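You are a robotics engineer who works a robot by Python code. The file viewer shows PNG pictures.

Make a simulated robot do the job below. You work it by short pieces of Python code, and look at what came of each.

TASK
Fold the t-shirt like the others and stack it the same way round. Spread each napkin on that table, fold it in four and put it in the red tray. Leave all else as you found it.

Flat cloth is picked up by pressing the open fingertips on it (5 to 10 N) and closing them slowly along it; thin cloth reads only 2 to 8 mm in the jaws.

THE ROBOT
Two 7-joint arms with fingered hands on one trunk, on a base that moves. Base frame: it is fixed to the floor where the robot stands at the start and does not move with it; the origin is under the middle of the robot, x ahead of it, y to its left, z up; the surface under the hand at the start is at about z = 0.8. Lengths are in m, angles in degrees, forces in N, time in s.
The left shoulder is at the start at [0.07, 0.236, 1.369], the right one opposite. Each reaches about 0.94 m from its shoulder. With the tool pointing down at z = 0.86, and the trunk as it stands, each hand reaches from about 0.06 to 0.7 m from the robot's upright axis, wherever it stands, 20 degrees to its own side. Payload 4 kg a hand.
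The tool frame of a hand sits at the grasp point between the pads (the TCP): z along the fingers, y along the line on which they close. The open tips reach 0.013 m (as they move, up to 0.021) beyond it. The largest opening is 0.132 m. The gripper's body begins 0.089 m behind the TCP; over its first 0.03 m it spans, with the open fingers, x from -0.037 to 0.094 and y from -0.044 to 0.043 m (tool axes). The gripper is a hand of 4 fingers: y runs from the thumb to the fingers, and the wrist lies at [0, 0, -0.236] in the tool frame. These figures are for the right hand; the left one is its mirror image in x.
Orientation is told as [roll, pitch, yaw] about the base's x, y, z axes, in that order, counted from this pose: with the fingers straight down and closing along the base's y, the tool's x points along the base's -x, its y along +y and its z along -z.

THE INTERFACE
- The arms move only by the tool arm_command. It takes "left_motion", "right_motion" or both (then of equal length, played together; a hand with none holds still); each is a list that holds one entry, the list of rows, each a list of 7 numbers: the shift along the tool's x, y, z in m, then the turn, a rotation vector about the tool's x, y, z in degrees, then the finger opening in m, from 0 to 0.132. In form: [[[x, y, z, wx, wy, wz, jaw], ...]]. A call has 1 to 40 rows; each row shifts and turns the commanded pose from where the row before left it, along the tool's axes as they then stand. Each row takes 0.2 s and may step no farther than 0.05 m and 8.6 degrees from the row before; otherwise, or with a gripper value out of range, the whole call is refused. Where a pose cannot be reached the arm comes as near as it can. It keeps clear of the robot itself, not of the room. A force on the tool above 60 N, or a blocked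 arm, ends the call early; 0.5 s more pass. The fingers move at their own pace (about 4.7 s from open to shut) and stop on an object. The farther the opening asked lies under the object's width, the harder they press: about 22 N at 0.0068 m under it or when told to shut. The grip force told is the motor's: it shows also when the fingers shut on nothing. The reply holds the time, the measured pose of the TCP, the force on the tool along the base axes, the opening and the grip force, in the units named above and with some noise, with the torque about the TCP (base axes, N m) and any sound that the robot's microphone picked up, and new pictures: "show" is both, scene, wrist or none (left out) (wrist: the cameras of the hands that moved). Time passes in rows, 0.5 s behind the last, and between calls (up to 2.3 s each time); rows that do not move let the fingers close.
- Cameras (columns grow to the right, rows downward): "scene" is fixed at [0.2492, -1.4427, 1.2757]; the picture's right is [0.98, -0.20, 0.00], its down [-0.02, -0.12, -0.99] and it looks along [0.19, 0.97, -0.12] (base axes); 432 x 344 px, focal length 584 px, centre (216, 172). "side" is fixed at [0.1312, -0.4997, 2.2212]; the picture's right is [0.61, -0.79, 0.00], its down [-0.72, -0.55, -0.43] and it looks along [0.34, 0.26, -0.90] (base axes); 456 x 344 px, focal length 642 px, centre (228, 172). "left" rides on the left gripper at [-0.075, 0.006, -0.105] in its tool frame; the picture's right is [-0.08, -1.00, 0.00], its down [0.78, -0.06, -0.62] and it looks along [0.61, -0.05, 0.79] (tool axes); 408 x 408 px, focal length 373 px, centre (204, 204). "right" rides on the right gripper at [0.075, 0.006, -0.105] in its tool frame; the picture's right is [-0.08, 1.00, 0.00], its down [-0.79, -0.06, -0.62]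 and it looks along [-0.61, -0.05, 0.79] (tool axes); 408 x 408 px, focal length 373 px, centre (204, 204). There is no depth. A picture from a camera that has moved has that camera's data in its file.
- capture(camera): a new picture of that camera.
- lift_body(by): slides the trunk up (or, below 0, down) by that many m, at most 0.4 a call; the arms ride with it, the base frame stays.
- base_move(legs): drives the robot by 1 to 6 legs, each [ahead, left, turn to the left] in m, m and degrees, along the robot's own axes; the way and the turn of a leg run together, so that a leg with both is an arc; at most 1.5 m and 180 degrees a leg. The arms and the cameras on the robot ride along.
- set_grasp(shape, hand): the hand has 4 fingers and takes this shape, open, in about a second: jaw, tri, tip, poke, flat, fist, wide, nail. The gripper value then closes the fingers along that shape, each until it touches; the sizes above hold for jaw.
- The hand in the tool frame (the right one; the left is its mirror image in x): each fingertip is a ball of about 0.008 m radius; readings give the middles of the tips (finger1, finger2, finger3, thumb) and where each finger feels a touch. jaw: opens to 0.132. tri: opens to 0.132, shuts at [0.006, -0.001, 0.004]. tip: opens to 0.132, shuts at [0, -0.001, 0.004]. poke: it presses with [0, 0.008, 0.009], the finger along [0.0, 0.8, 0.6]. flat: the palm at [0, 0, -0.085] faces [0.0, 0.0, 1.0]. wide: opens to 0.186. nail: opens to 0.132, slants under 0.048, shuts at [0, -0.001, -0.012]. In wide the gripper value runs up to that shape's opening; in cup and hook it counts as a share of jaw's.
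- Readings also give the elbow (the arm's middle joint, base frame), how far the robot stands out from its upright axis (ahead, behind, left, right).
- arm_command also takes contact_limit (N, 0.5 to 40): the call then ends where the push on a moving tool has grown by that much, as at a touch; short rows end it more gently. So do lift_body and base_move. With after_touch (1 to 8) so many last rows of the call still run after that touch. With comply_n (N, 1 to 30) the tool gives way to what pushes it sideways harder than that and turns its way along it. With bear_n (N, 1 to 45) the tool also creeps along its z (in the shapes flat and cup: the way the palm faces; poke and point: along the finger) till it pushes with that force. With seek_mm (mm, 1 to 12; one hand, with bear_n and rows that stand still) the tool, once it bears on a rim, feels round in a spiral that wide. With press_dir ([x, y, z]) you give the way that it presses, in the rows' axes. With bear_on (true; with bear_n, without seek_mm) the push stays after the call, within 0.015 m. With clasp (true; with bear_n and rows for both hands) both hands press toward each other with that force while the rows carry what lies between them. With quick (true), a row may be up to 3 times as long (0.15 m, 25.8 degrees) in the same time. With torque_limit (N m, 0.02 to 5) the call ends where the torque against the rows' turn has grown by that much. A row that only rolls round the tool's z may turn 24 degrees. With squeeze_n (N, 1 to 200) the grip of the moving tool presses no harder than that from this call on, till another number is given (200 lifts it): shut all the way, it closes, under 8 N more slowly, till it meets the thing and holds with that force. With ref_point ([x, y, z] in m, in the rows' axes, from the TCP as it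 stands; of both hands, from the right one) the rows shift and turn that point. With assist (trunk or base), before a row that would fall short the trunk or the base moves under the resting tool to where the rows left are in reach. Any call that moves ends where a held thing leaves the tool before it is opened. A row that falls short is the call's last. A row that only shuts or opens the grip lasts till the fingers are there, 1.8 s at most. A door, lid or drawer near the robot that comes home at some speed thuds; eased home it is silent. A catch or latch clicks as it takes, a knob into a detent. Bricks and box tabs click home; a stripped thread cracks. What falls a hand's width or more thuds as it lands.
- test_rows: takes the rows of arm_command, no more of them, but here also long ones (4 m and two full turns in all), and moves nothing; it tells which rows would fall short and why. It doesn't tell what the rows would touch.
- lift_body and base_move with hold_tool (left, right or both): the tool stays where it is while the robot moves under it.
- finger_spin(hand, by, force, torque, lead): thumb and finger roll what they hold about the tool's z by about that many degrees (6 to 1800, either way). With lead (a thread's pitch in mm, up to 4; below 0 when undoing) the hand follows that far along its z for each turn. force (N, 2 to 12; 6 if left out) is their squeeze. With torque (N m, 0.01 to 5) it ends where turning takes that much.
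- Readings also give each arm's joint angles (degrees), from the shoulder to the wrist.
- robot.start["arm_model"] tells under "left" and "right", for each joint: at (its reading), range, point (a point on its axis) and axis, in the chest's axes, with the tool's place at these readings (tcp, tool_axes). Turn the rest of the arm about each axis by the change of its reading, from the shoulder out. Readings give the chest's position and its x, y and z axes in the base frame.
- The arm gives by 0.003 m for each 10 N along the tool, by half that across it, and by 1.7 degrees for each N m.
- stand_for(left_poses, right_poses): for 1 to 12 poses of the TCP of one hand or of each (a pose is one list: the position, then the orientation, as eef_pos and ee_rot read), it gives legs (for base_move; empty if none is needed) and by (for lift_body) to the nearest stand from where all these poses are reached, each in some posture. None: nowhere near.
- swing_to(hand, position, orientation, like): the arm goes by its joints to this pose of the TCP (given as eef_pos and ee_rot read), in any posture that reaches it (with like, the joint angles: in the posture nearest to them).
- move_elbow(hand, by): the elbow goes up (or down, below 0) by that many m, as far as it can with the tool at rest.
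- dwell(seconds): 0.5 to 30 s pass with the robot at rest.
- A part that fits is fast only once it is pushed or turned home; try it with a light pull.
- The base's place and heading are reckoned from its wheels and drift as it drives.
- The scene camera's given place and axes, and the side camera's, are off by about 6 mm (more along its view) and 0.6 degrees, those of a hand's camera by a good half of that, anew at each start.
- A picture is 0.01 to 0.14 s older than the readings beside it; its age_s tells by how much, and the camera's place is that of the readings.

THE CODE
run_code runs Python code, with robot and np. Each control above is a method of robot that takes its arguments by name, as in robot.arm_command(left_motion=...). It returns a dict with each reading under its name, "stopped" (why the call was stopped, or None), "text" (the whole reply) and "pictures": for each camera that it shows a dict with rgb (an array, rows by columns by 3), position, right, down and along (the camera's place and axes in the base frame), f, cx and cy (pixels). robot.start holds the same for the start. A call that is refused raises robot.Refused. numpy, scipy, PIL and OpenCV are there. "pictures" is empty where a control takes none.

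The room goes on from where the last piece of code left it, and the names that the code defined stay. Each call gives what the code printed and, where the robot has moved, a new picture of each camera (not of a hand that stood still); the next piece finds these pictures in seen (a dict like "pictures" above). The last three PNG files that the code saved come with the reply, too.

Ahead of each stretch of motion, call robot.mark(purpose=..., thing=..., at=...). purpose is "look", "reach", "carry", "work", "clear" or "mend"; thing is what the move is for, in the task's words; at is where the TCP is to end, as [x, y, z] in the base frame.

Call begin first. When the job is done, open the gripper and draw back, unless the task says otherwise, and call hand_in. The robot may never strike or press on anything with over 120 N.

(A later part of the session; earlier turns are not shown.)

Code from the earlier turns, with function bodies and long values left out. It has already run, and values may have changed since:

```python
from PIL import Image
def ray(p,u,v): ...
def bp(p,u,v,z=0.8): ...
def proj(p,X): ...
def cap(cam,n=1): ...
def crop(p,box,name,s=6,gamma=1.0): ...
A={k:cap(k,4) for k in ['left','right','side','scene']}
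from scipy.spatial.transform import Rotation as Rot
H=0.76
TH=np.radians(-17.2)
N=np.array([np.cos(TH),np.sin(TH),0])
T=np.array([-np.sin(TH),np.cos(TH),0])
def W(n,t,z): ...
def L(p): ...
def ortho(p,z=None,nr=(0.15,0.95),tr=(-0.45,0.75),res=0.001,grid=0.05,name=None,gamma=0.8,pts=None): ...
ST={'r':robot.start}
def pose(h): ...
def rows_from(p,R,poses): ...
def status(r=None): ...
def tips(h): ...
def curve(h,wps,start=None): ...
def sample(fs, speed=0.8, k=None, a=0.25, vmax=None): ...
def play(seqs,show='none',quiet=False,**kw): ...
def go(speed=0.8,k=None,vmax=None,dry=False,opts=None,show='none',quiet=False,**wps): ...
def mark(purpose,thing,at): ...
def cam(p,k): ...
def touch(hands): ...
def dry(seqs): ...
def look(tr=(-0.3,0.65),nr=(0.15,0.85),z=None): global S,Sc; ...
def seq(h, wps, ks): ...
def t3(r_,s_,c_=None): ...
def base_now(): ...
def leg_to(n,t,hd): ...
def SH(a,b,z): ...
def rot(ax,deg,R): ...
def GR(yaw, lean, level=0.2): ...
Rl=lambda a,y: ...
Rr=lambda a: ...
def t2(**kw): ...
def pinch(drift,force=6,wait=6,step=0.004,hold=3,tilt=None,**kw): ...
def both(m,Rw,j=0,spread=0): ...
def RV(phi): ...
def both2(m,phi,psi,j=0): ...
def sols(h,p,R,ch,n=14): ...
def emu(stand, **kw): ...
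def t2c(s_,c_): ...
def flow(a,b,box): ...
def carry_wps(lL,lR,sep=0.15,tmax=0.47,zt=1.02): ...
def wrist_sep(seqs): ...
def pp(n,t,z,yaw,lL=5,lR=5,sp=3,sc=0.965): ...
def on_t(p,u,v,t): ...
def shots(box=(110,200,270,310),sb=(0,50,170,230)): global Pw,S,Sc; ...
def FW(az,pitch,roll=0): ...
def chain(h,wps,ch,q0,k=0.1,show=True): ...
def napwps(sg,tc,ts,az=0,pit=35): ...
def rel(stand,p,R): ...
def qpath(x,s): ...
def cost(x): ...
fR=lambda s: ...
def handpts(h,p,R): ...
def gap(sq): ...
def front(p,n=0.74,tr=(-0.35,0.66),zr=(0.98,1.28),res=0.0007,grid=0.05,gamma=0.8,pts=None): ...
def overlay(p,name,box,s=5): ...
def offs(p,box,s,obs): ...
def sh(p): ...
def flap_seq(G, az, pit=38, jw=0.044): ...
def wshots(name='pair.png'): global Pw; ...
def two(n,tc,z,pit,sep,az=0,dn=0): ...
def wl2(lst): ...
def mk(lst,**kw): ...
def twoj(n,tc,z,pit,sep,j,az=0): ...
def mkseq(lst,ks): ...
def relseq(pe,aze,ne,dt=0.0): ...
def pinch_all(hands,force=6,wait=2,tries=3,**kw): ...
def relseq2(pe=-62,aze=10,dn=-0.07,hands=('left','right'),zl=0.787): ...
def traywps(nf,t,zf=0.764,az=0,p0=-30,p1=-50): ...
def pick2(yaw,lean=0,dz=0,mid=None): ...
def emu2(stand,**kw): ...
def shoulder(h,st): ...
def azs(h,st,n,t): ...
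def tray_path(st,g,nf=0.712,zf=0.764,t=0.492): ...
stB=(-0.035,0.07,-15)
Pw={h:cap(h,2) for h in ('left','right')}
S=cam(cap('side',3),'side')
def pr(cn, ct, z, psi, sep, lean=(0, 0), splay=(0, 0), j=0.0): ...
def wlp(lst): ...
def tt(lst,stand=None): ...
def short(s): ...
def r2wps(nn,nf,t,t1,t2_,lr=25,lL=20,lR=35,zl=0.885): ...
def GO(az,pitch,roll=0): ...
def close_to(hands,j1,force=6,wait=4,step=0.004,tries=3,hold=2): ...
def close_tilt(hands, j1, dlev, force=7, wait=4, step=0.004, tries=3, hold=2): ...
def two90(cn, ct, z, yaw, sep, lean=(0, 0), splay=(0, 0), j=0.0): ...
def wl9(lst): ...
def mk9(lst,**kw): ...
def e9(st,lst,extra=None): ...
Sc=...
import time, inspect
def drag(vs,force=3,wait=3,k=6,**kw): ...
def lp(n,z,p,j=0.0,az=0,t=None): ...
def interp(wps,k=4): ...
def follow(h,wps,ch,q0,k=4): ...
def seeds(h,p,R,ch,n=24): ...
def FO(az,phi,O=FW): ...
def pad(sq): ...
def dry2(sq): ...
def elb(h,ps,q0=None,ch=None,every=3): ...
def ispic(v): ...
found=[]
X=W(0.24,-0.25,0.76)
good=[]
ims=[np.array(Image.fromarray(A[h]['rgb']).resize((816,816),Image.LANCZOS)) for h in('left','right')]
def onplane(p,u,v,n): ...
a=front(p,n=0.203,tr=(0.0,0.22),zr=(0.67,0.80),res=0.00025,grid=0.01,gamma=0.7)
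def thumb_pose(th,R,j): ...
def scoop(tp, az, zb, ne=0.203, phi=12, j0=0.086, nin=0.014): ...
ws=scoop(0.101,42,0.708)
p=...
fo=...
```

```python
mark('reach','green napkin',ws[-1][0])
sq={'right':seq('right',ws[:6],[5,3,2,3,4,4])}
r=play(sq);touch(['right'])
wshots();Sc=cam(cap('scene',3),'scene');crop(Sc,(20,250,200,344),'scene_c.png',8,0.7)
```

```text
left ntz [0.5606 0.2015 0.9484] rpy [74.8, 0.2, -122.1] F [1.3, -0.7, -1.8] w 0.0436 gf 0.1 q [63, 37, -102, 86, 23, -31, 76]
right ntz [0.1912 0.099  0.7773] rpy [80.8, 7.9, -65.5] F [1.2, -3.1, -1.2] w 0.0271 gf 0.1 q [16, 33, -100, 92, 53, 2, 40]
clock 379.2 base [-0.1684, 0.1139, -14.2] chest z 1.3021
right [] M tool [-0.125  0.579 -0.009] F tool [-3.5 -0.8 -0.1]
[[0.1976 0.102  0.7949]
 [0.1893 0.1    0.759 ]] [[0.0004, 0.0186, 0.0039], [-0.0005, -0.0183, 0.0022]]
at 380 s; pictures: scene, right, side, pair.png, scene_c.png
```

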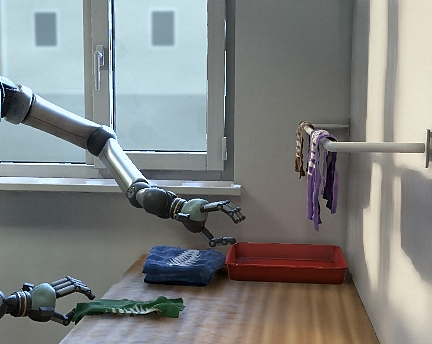

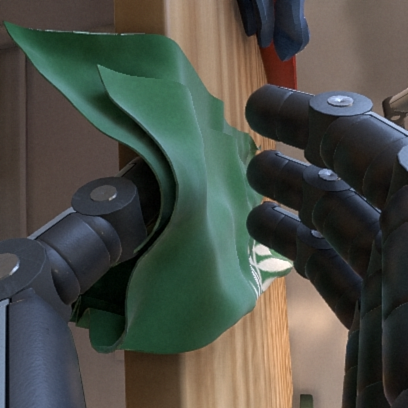

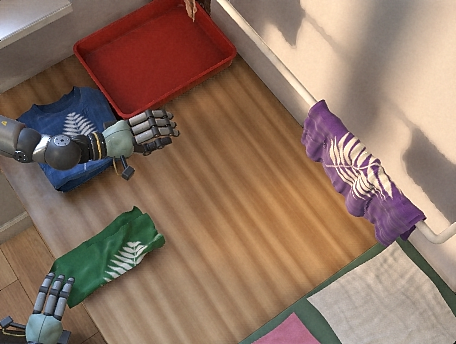

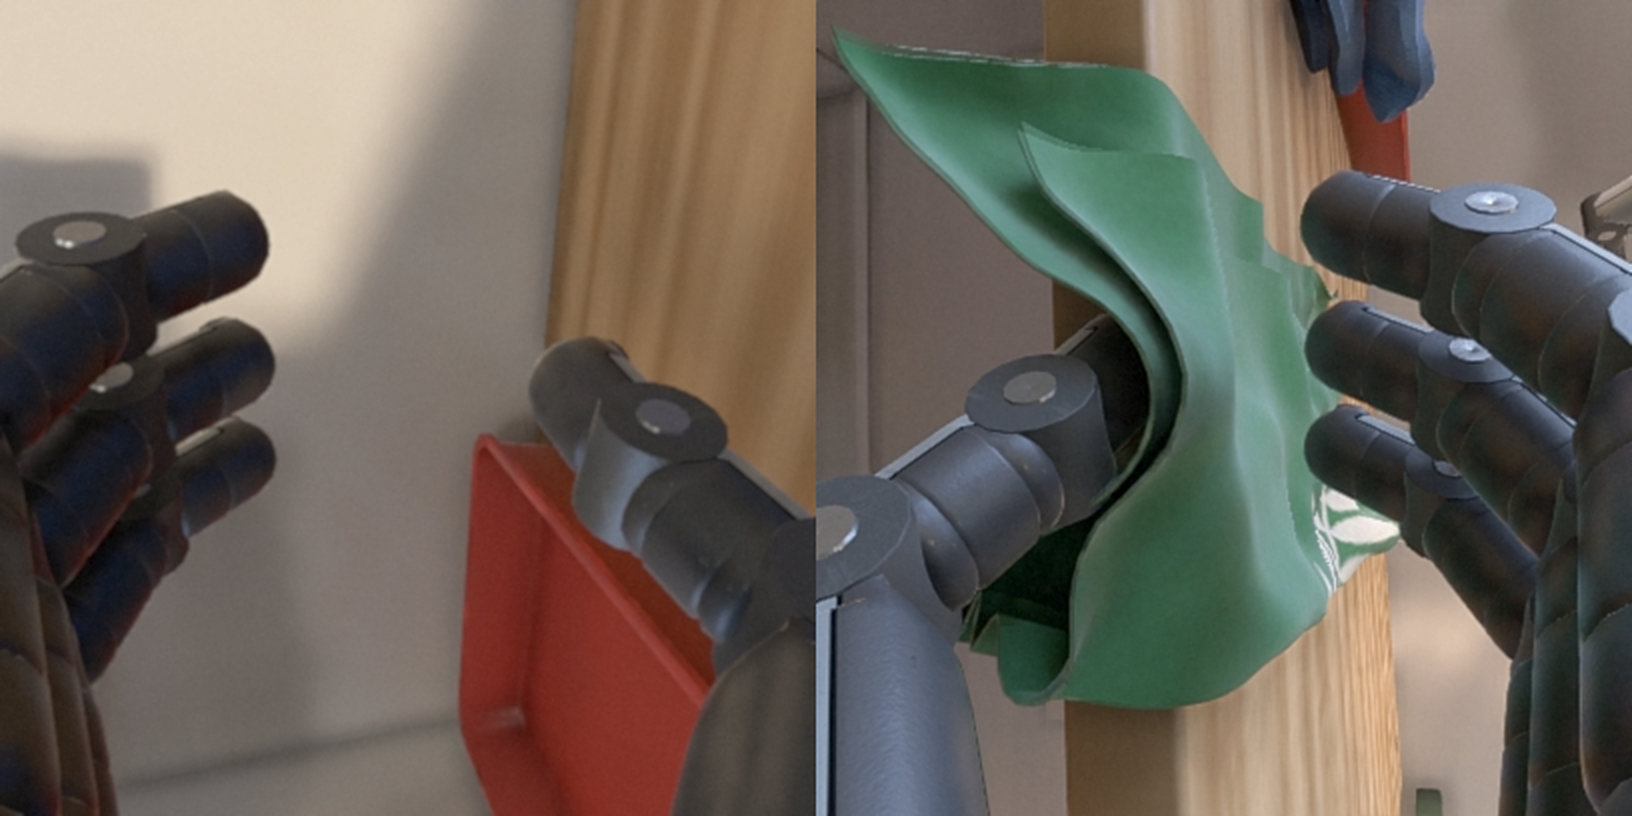

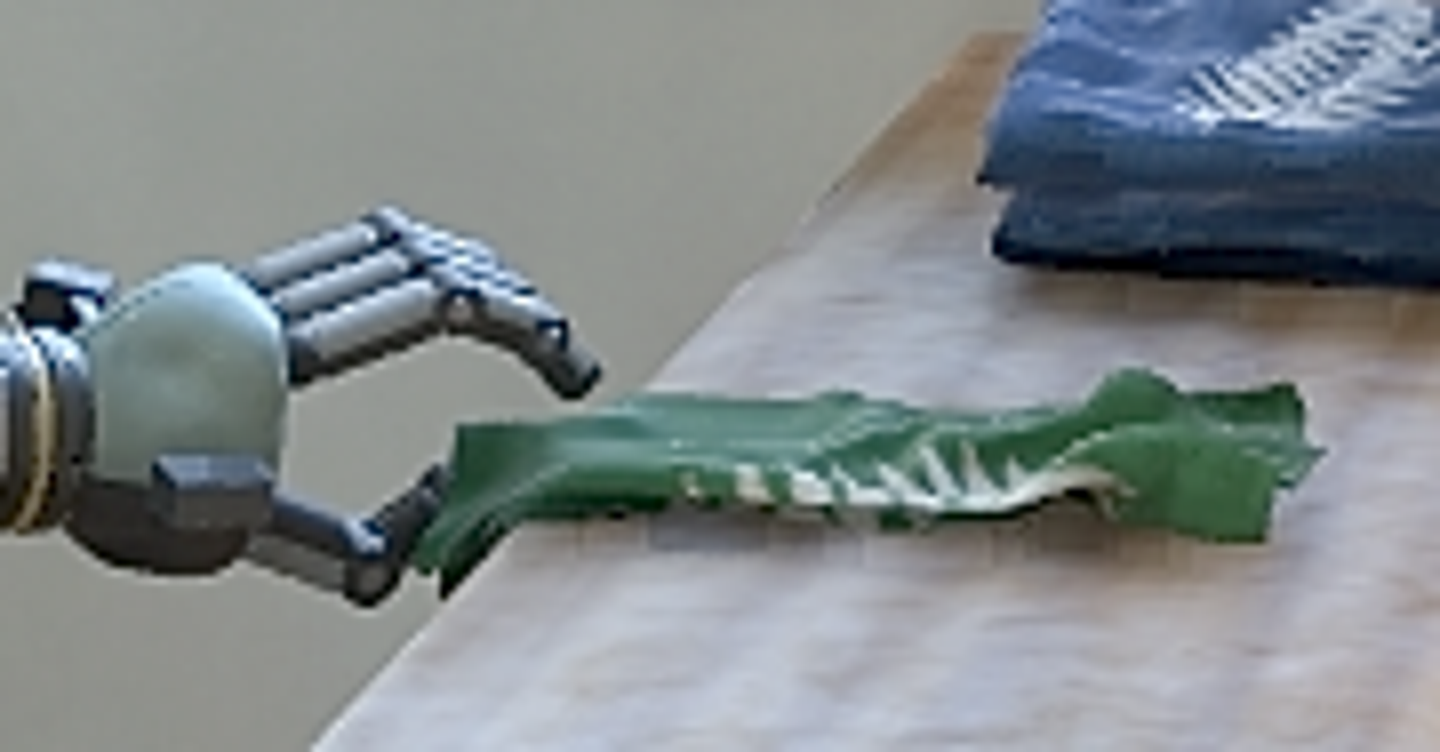

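```python
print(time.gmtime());status()
p0,R0=pose('right')
sq={'right':seq('right',[(W(0.192,0.099,0.773),FO(42,12),0.0),(W(0.192,0.099,0.773),FO(42,12),0.0)],[5,3])}
r=play(sq,squeeze_n=10);touch(['right'])
wshots()
```

```text
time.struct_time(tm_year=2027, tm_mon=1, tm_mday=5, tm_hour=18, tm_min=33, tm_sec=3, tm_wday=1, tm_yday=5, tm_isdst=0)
left ntz [0.5606 0.2015 0.9484] rpy [74.8, 0.2, -122.1] F [1.3, -0.7, -1.8] w 0.0436 gf 0.1 q [63, 37, -102, 86, 23, -31, 76]
right ntz [0.1912 0.099  0.7773] rpy [80.8, 7.9, -65.5] F [1.2, -3.1, -1.2] w 0.0271 gf 0.1 q [16, 33, -100, 92, 53, 2, 40]
clock 379.2 base [-0.1684, 0.1139, -14.2] chest z 1.3021
Traceback (most recent call last):
  File "code166", line 4, in <module>
    r=play(sq,squeeze_n=10);touch(['right'])
  File "code13", line 40, in play
    r=robot.arm_command(**{h+'_motion':[rw[i:i+40]] for h,rw in allrows.items()},show=show,**kw)
Refused: row 1 steps farther than a row can; nothing moved
at 380 s; pictures: scene, side
```

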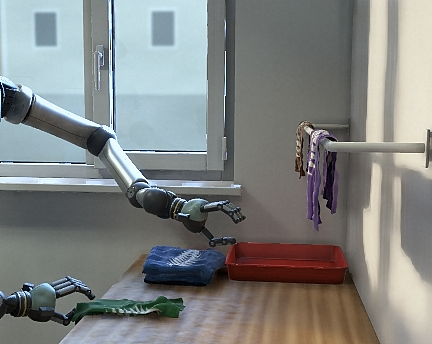

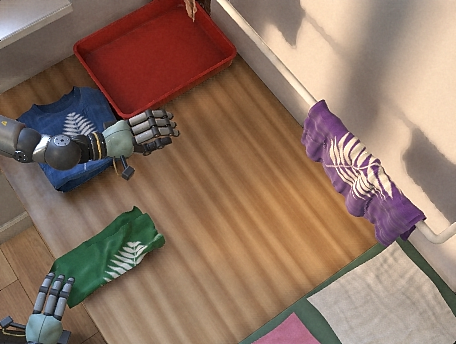

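```python
R0=np.diag([-1.,1,-1])
import types,dis
used=set()
def names(co):
    s={i.argval for i in dis.get_instructions(co) if i.opname=='LOAD_GLOBAL'}
    for c_ in co.co_consts:
        if isinstance(c_,types.CodeType):s|=names(c_)
    return s
for k_,v_ in list(globals().items()):
    if isinstance(v_,types.FunctionType) and v_.__globals__ is globals():used|=names(v_.__code__)
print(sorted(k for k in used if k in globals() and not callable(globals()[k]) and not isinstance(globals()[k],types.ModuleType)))
print(np.degrees(Rot.from_matrix(pose('right')[1].T@FO(42,12)).magnitude()),H,TH,N,T)
sq={'right':seq('right',[(W(0.192,0.099,0.773),FO(42,12),0.0),(W(0.192,0.099,0.773),FO(42,12),0.0)],[5,3])}
rw=np.array(rows_from(*pose('right'),sq['right']));print(np.abs(rw).max(0))
if np.abs(rw[:,3:6]).max()<1:
    r=play(sq,squeeze_n=10);touch(['right']);wshots()
```

```text
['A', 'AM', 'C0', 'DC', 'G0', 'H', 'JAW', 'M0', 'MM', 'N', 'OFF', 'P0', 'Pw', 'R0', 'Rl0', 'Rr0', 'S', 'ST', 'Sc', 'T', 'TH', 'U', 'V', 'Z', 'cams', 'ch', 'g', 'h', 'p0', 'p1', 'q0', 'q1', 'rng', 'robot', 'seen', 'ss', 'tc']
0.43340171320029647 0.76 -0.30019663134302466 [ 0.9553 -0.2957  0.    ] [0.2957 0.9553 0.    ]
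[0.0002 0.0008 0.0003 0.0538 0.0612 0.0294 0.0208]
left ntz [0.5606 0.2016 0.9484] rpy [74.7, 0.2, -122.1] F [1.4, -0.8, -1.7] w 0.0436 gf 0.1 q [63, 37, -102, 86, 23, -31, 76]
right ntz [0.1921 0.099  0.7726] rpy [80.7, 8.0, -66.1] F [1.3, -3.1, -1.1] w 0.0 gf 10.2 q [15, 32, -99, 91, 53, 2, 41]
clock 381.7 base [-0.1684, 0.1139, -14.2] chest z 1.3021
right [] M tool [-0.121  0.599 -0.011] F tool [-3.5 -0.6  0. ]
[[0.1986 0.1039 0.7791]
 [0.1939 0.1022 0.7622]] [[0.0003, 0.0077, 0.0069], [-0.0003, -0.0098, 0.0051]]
at 382 s; pictures: scene, right, side, pair.png
```

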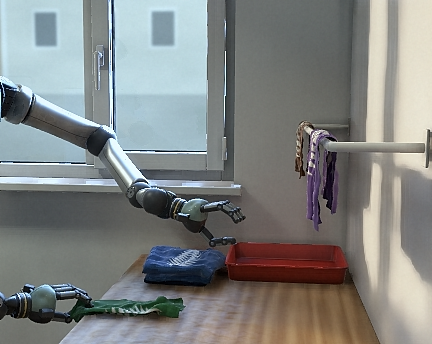

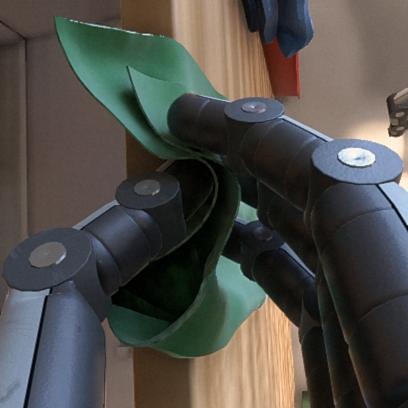

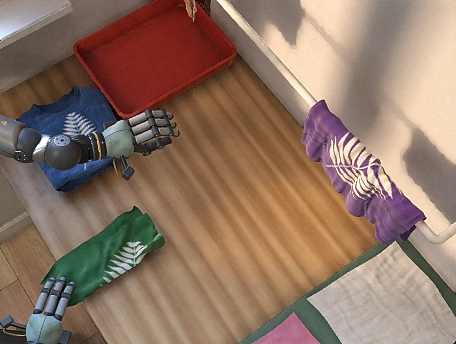

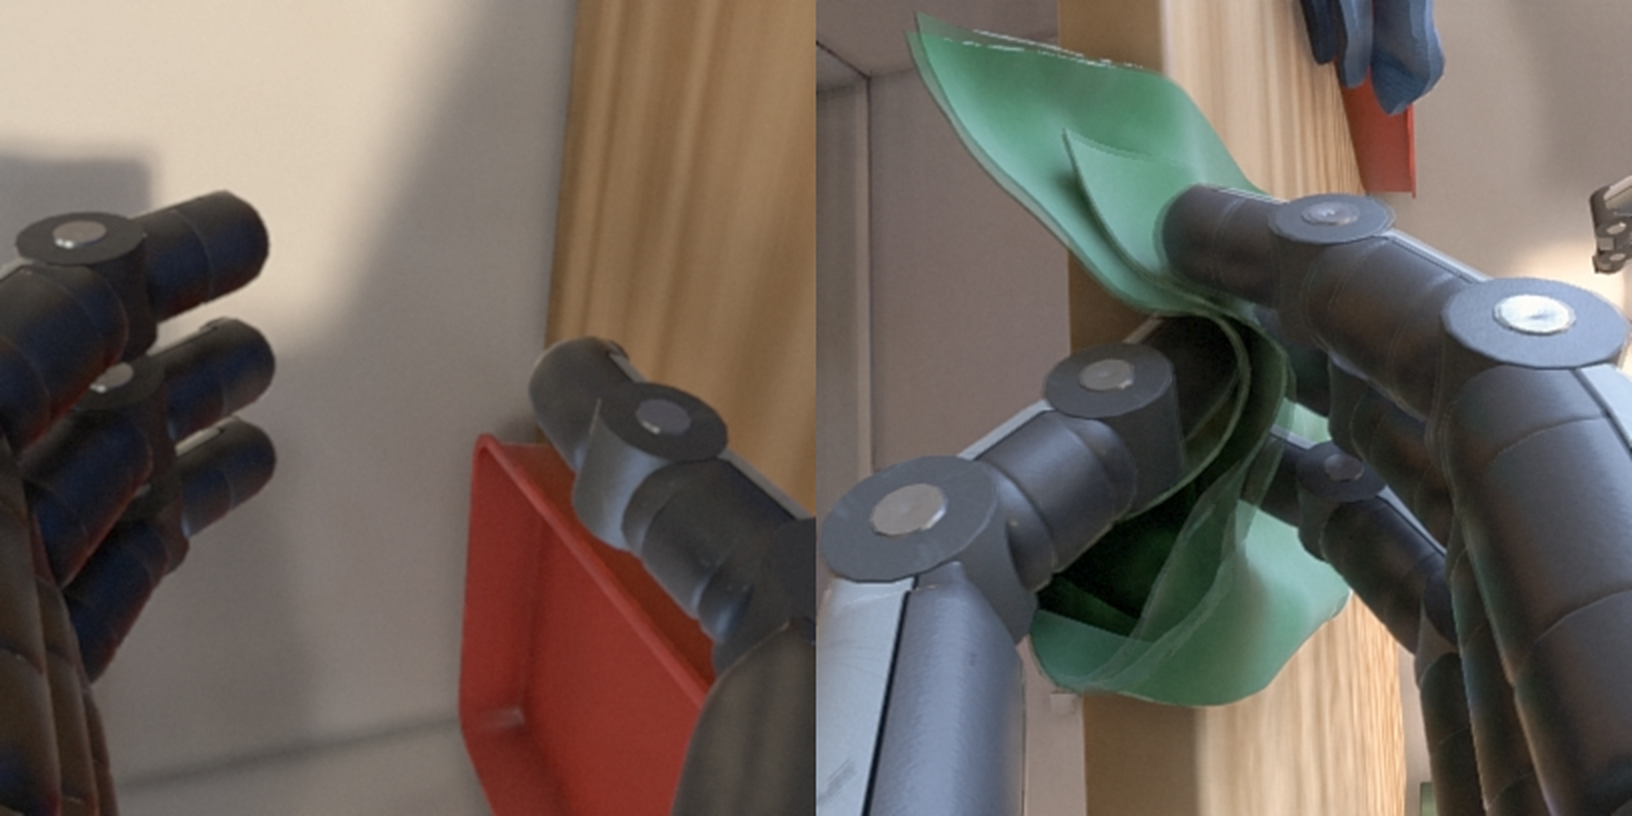

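```python
fo=[(W(n,0.101,z),FO(42,ph),0.0) for n,z,ph in((0.172,0.805,26),(0.135,0.855,50),(0.128,0.872,64),(0.15,0.878,80))]
mark('work','green napkin',W(0.275,0.11,0.797))
r=go(right=fo,vmax=0.016,speed=0.75)
look(tr=(-0.1,0.3),nr=(0.1,0.5));crop(Sc,(20,230,200,344),'scene_c.png',8,0.7);wshots()
```

```text
left ntz [0.5607 0.2013 0.9484] rpy [74.7, 0.2, -122.1] F [1.4, -0.7, -1.8] w 0.0436 gf 0.1 q [63, 37, -102, 86, 24, -31, 76]
right ntz [0.1497 0.1002 0.8782] rpy [13.6, 41.3, -98.3] F [1.2, -0.7, -0.4] w 0.0 gf 10.4 q [48, 47, -87, 129, -32, -30, 136]
clock 385.2 base [-0.1684, 0.1139, -14.2] chest z 1.3024
at 385 s; pictures: scene, right, side, o_side.png, scene_c.png, pair.png
```

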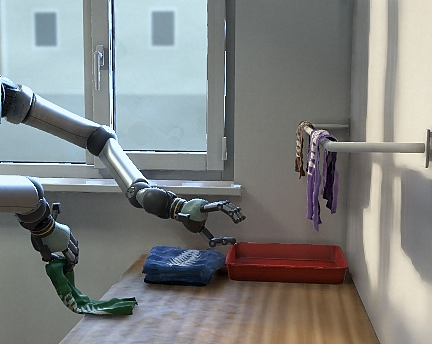

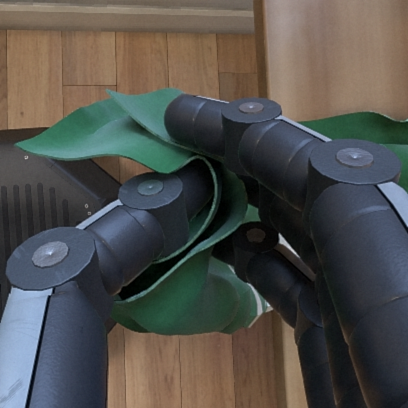

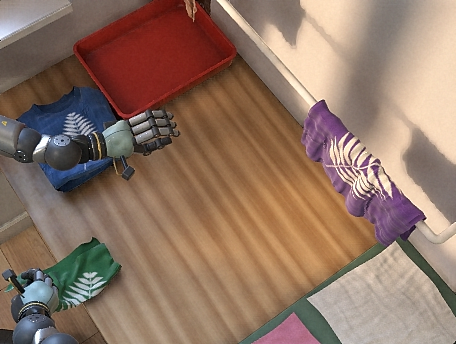

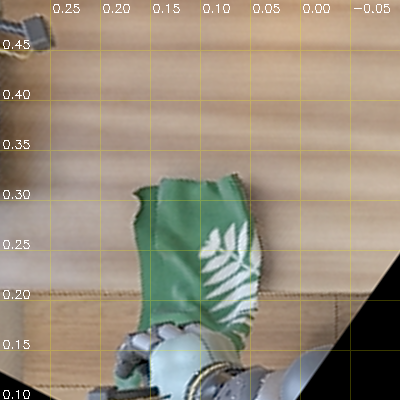

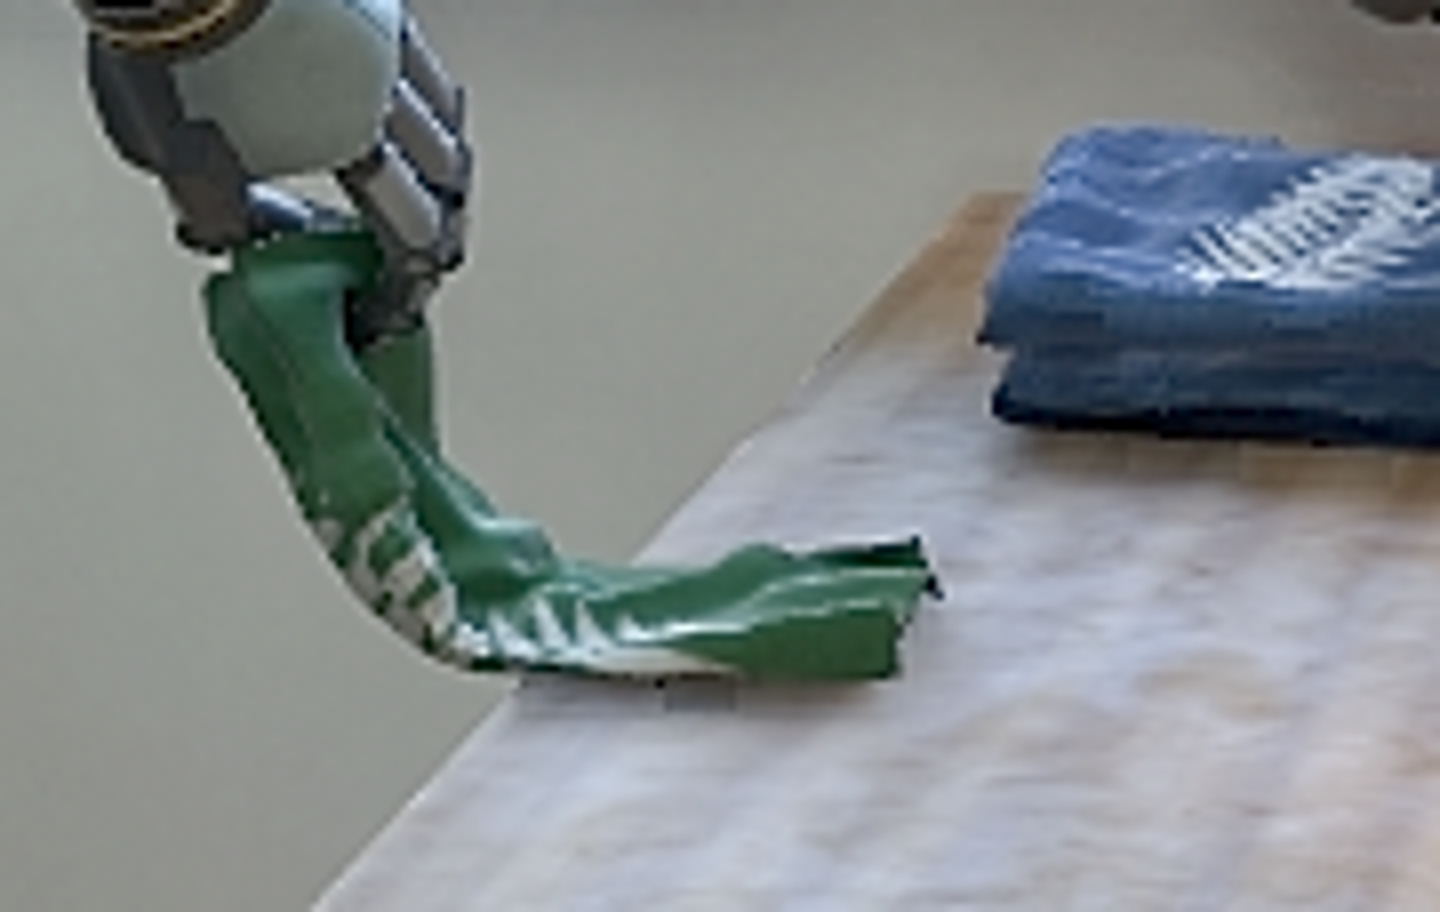

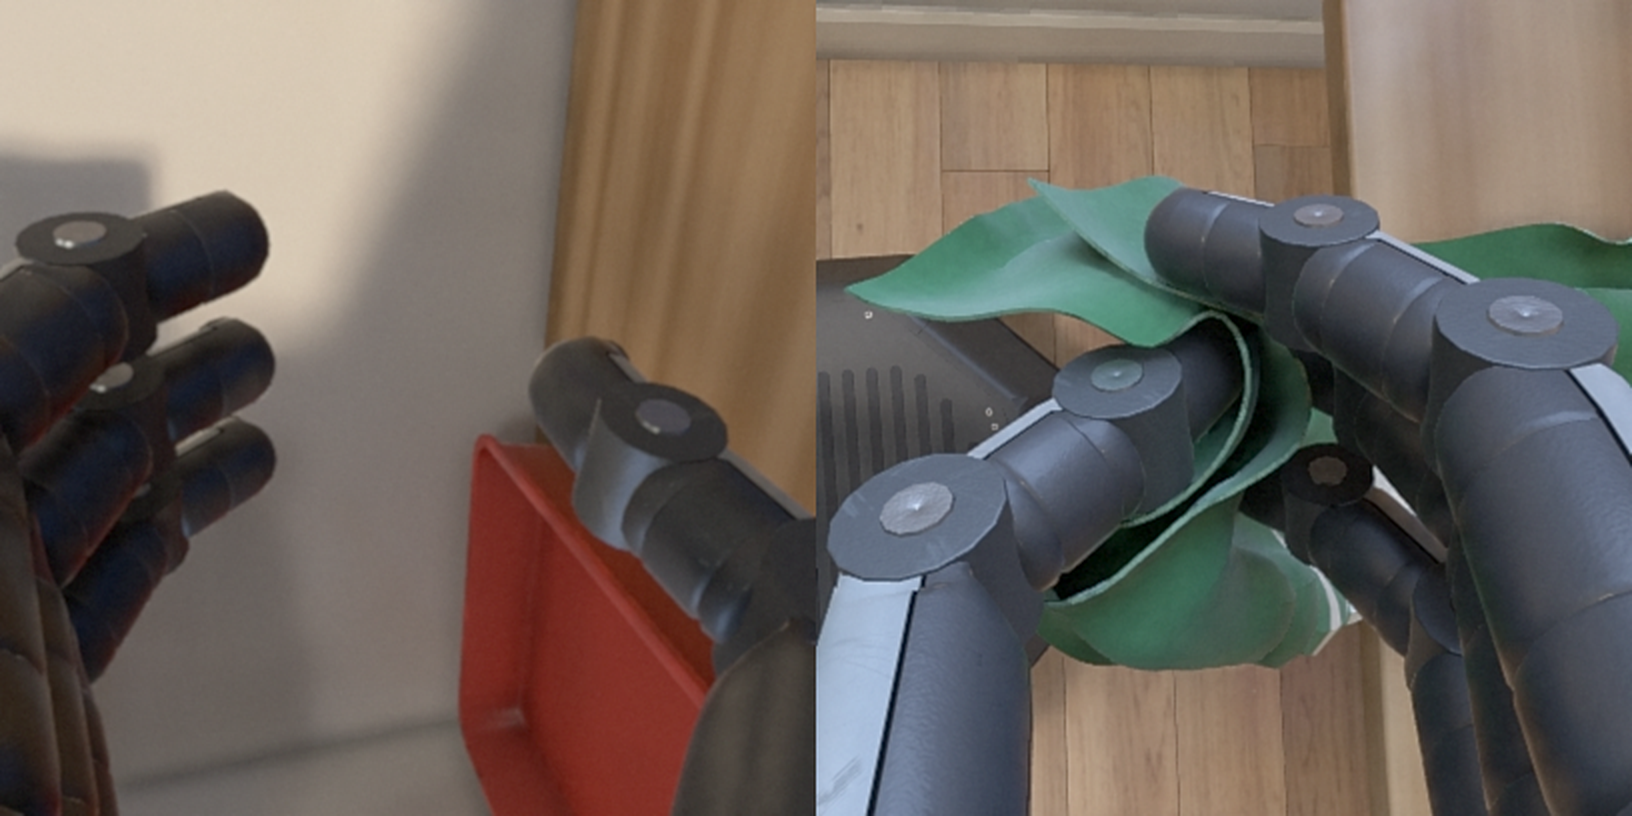

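```python
fo=[(W(n,t,z),FO(42,ph),0.0) for n,t,z,ph in((0.20,0.103,0.875,100),(0.252,0.106,0.848,122),(0.283,0.108,0.806,140))]
sq=sample({'right':curve('right',fo)[0]},0.75,vmax=0.016)
p_,R_,_=sq['right'][-1];print(L(np.array([p_+R_@np.array(t) for t in ST['r']['right_fingertips']])))
if dry(sq):
    r=play(sq)
    look(tr=(-0.1,0.3),nr=(0.1,0.5));crop(Sc,(20,230,200,344),'scene_c.png',8,0.7);wshots()
```

```text
[[0.29   0.1268 0.8186]
 [0.2837 0.1146 0.7944]
 [0.2676 0.0932 0.7962]
 [0.2767 0.1102 0.8091]]
13 every row is in reach
right 
left ntz [0.5607 0.2018 0.9482] rpy [74.7, 0.2, -122.1] F [1.4, -0.6, -1.8] w 0.0436 gf 0.0 q [63, 37, -102, 86, 24, -31, 76]
right ntz [0.2851 0.1087 0.8056] rpy [-58.1, 25.5, -141.8] F [-1.3, 0.7, -1.7] w 0.0 gf 9.7 q [66, 1, -115, 29, -60, 70, 146]
clock 388.4 base [-0.1684, 0.1139, -14.2] chest z 1.3029
at 388 s; pictures: scene, right, side, o_side.png, scene_c.png, pair.png
```

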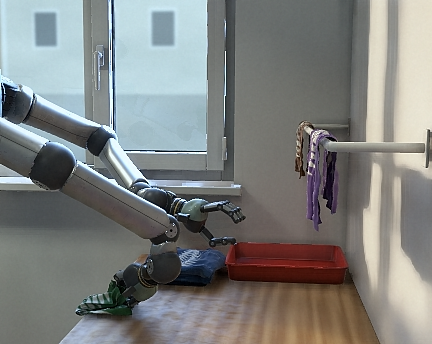

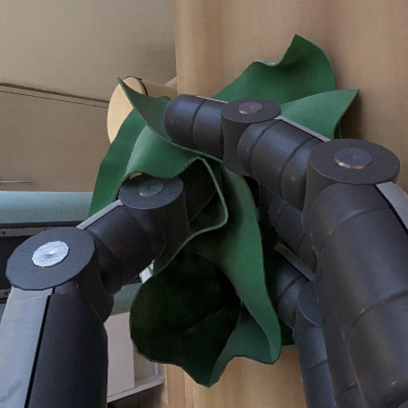

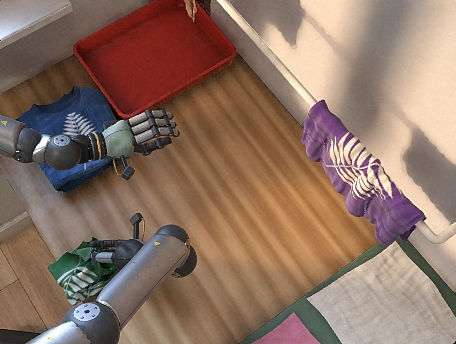

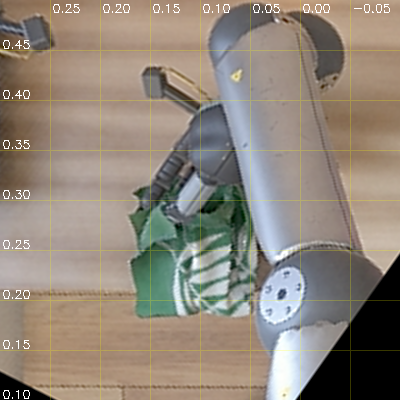

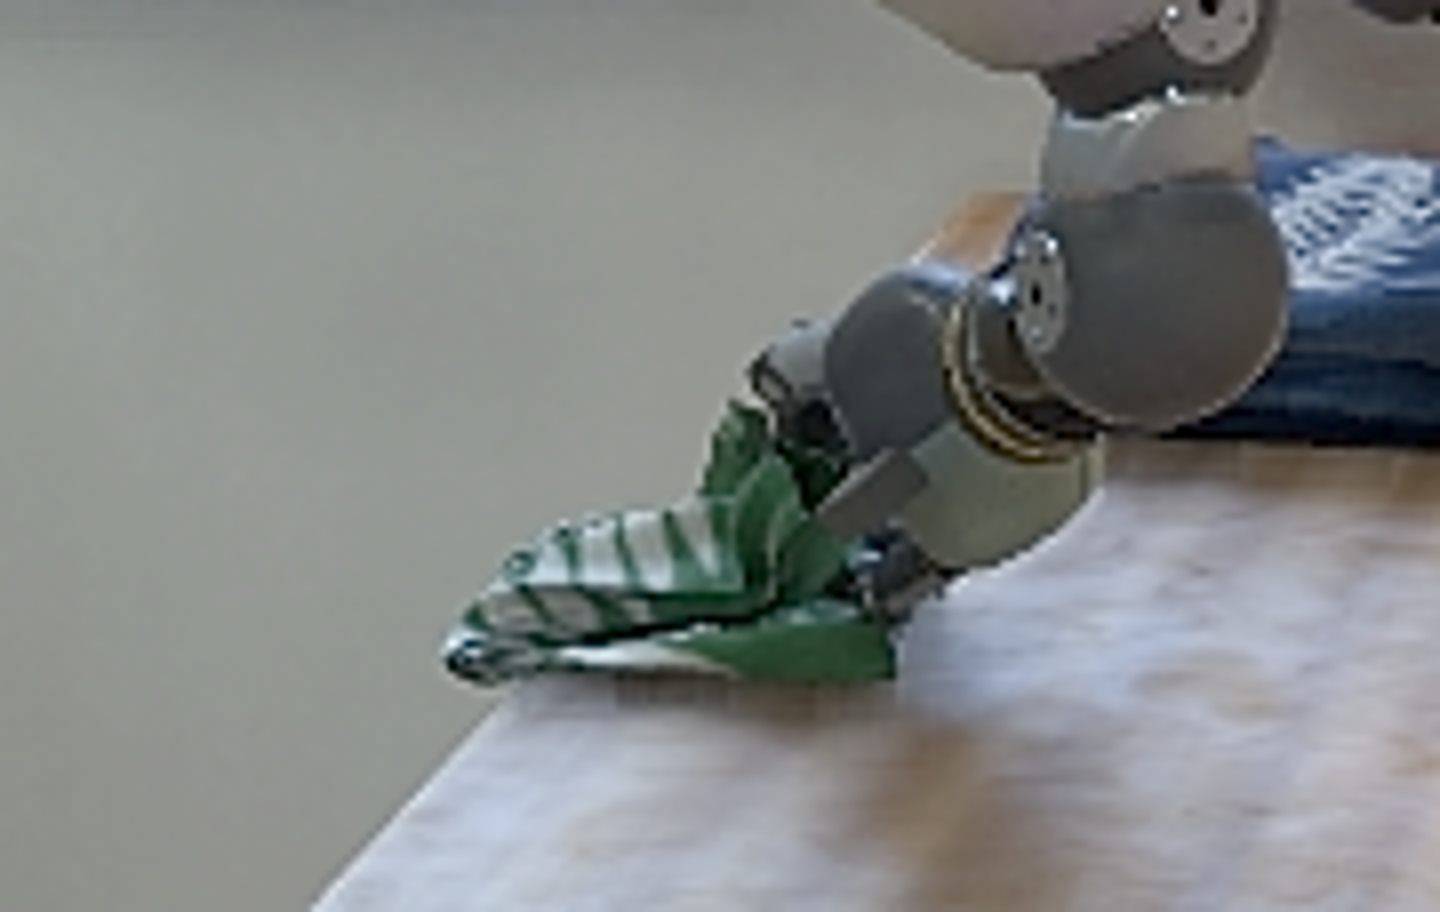

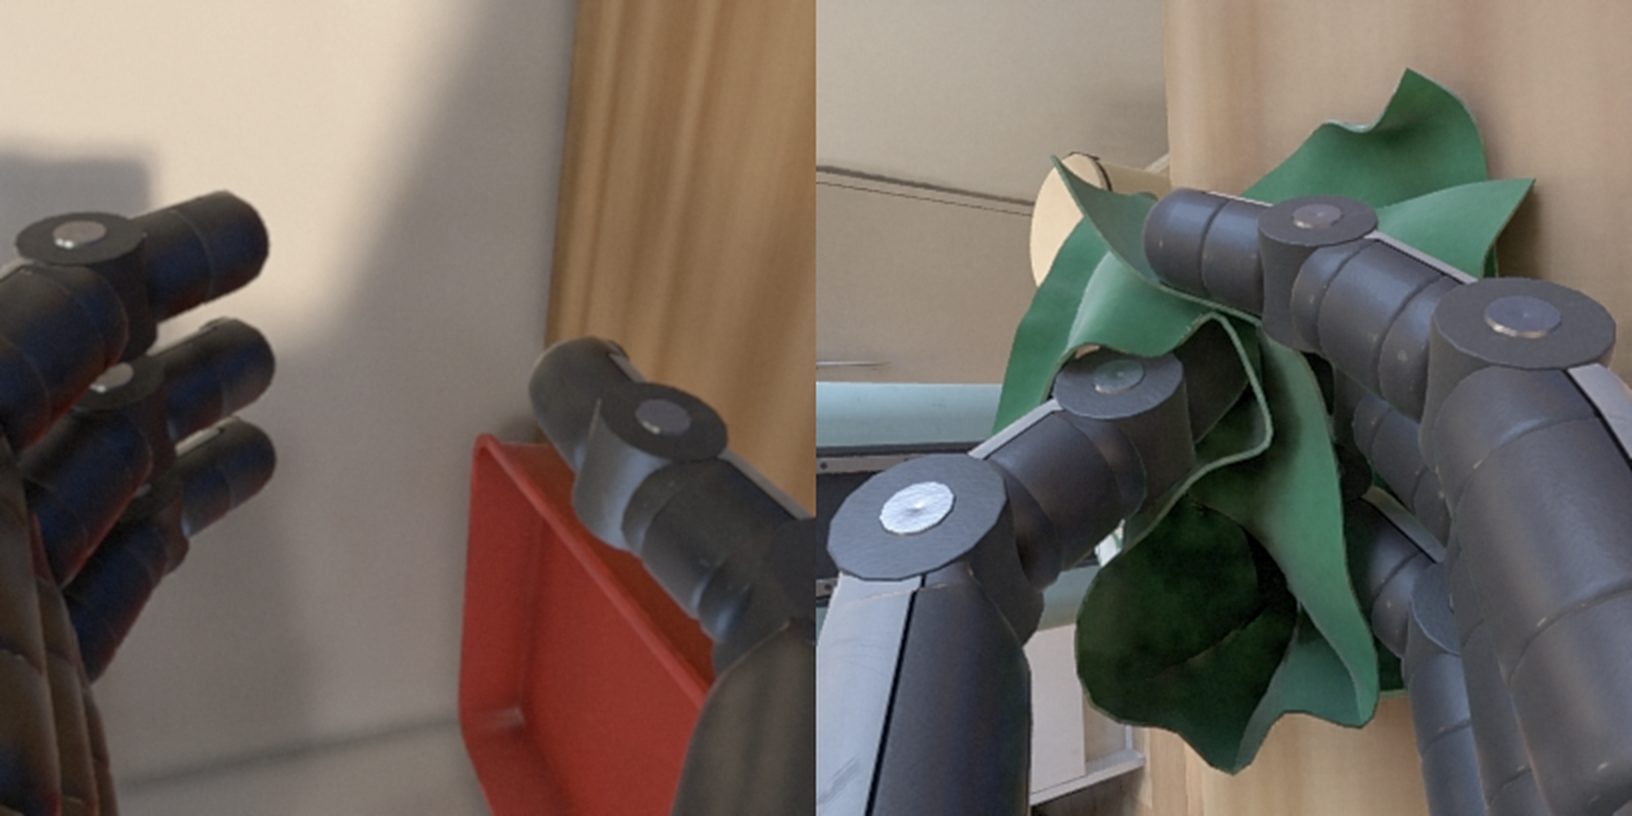

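```python
w=[(W(0.287,0.108,0.807),FO(42,138),0.008),(W(0.295,0.108,0.808),FO(42,134),0.024),(W(0.335,0.106,0.806),FO(42,120),0.034),(W(0.345,0.10,0.835),FO(42,108),0.04),(W(0.33,0.085,0.885),FO(42,92),0.046)]
sq={'right':seq('right',w,[2,3,5,2,3])}
if dry(sq):
    mark('clear','green napkin',w[-1][0])
    r=play(sq)
    look(tr=(-0.1,0.3),nr=(0.1,0.5));crop(Sc,(20,230,200,344),'scene_c.png',8,0.7);wshots()
```

```text
15 every row is in reach
right 
left ntz [0.5609 0.2017 0.948 ] rpy [74.7, 0.2, -122.1] F [1.2, -0.9, -1.9] w 0.0436 gf 0.0 q [63, 37, -102, 86, 24, -31, 76]
right ntz [0.3278 0.0852 0.8856] rpy [-3.1, 41.9, -109.3] F [0.7, -0.3, -0.6] w 0.0455 gf 0.0 q [61, 37, -79, 93, -51, 4, 141]
clock 392.1 base [-0.1684, 0.1139, -14.2] chest z 1.3029
at 392 s; pictures: scene, right, side, o_side.png, scene_c.png, pair.png
```

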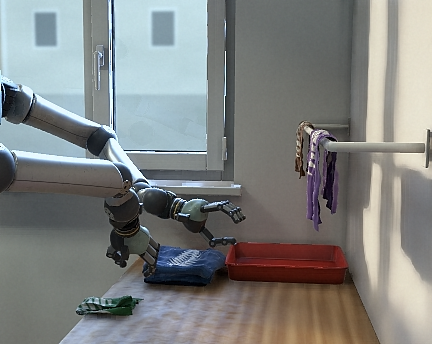

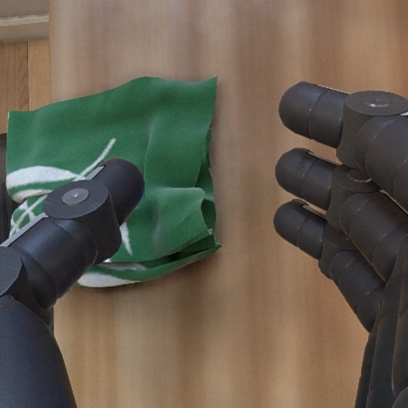

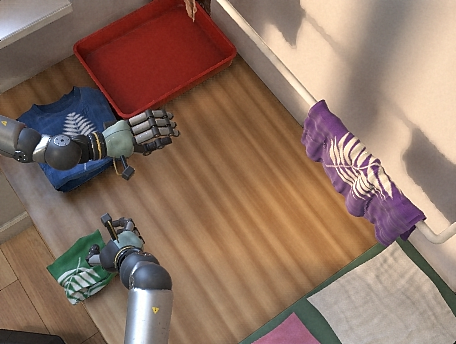

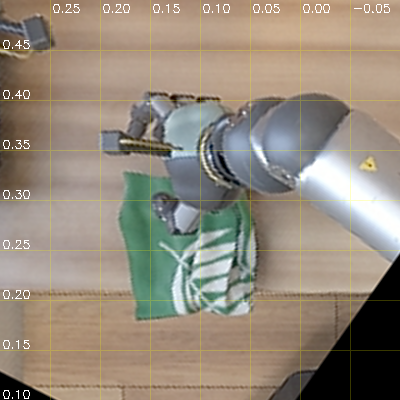

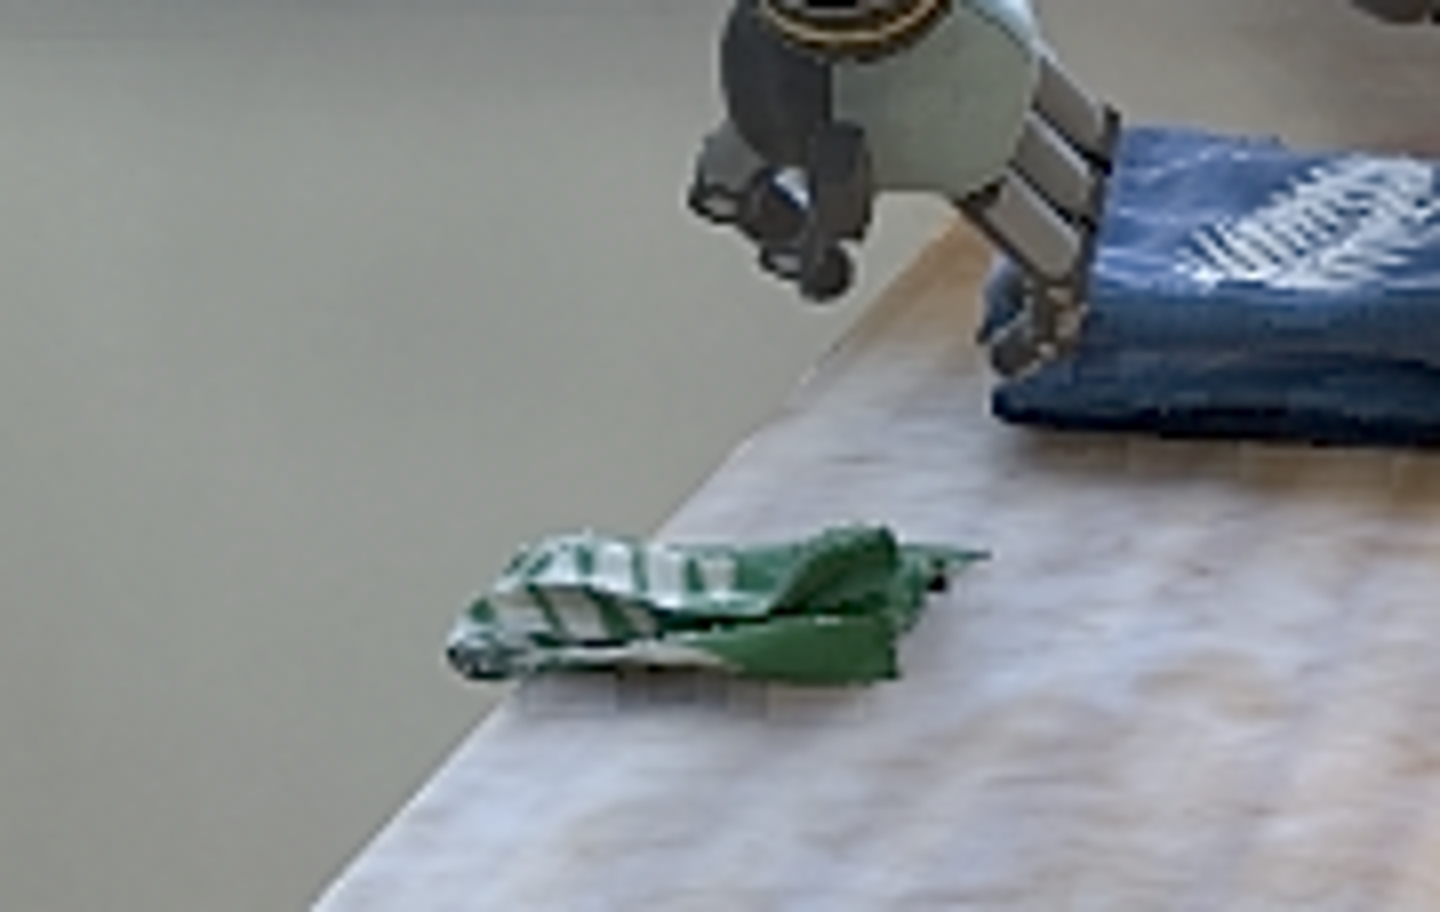

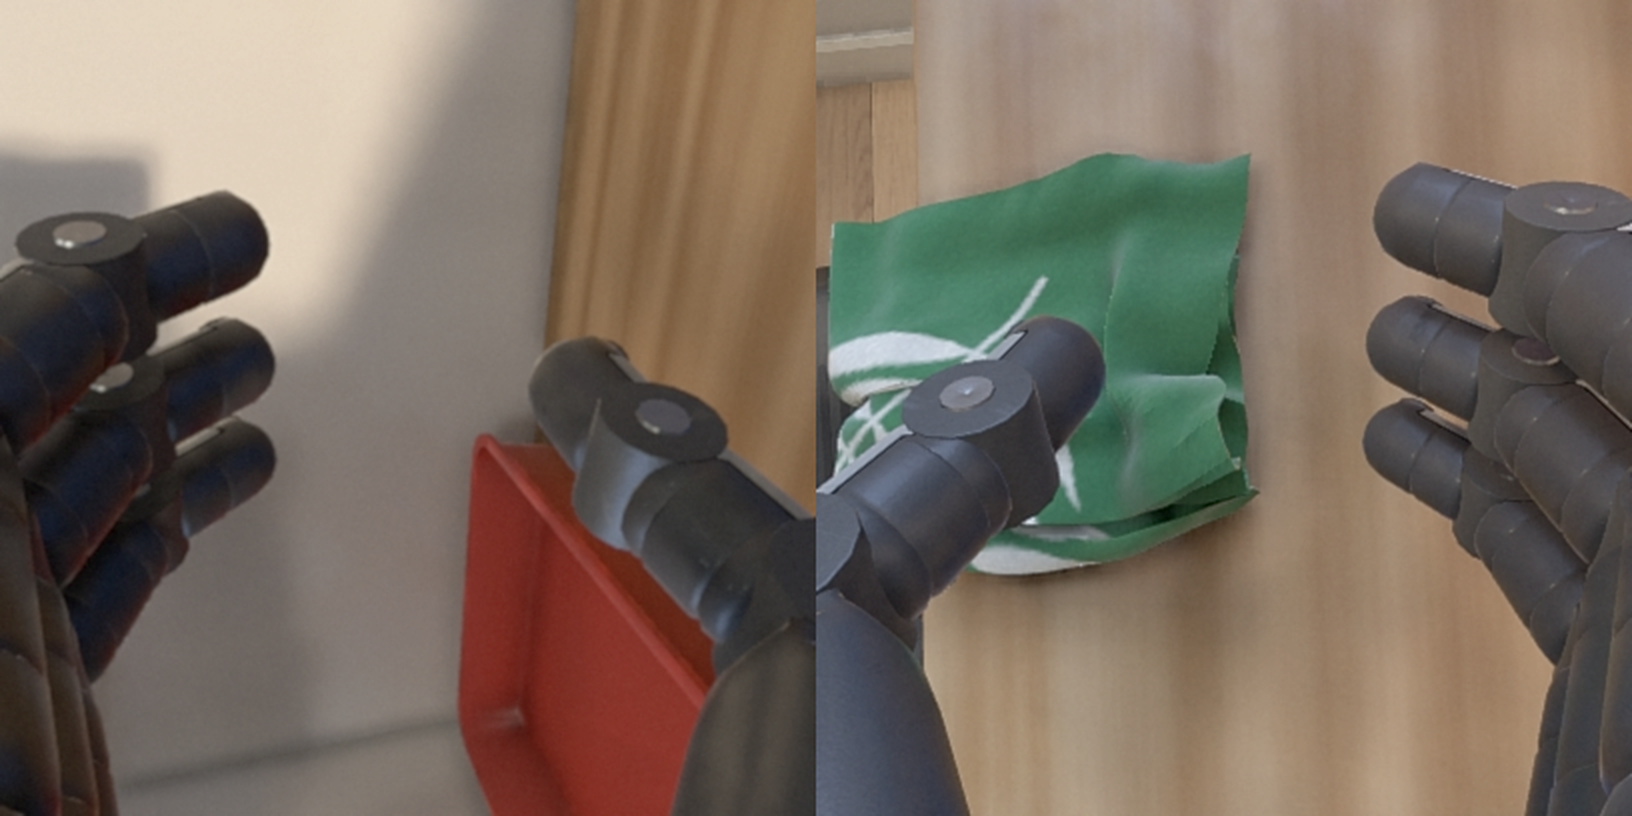

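```python
print(stB)
wl=[(W(0.44,0.19,0.915),FW(-10,-12),0.05),(W(0.28,0.135,0.885),FW(-6,-14),0.06),(W(0.17,0.112,0.835),FW(-5,-16),0.066),(W(0.15,0.11,0.785),FW(-5,-16),0.07)]
wr=[(W(0.35,-0.02,0.93),FO(42,68),0.046),(W(0.39,-0.17,0.98),FW(20,-25),0.045),(W(0.42,-0.25,1.02),FW(2,8),0.044)]
srr=sample({'right':curve('right',wr)[0]},0.85)['right']
sll=sample({'left':curve('left',wl)[0]},k=len(srr)+2,a=0.4)['left']
sq=pad({'left':sll,'right':srr});dry(sq);print(gap(sq))
qL=elb('left',sq['left'],every=2)
print(short(t2(left=wl+[(W(0.19,0.11,0.77),FW(-5,-16),0.07),(W(0.175,0.11,0.765),FW(-5,-16),0.0),(W(0.19,0.11,0.84),FW(-5,-35),0.0),(W(0.28,0.14,0.95),FW(-5,-40),0.0)],right=wr+[wr[-1]]*5)))
```

```text
(-0.035, 0.07, -15)
22 every row is in reach
left 
0.097
0 [  62   37 -100   85   23  -31   75] 0.0 elb [0.12 0.49 1.16]
2 [ 58  38 -99  89  27 -33  71] 0.0 elb [0.1  0.5  1.14]
4 [ 54  39 -99  94  36 -35  63] 0.0 elb [0.08 0.5  1.13]
6 [  47   39 -100   99   50  -37   52] 0.0 elb [0.06 0.5  1.1 ]
8 [ 39  37 -99 104  61 -37  38] 0.0 elb [0.04 0.49 1.07]
10 [ 29  33 -96 108  71 -35  24] 0.0 elb [0.   0.47 1.03]
12 [ 16  29 -91 110  76 -28  13] 0.0 elb [-0.05  0.45  1.  ]
14 [  3  27 -86 111  76 -19   7] 0.0 elb [-0.12  0.43  0.98]
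16 [ -7  25 -82 109  74 -11   6] 0.0 elb [-0.17  0.41  0.98]
18 [-12  23 -77 103  70  -5   9] 0.0 elb [-0.2   0.4   0.98]
20 [-15  21 -73  99  66  -2  11] 0.0 elb [-0.22  0.39  0.98]
21 [-16  21 -72  98  65  -1  11] 0.0 elb [-0.22  0.39  0.98]
every row is in reach
at 392 s; pictures: scene, side
```

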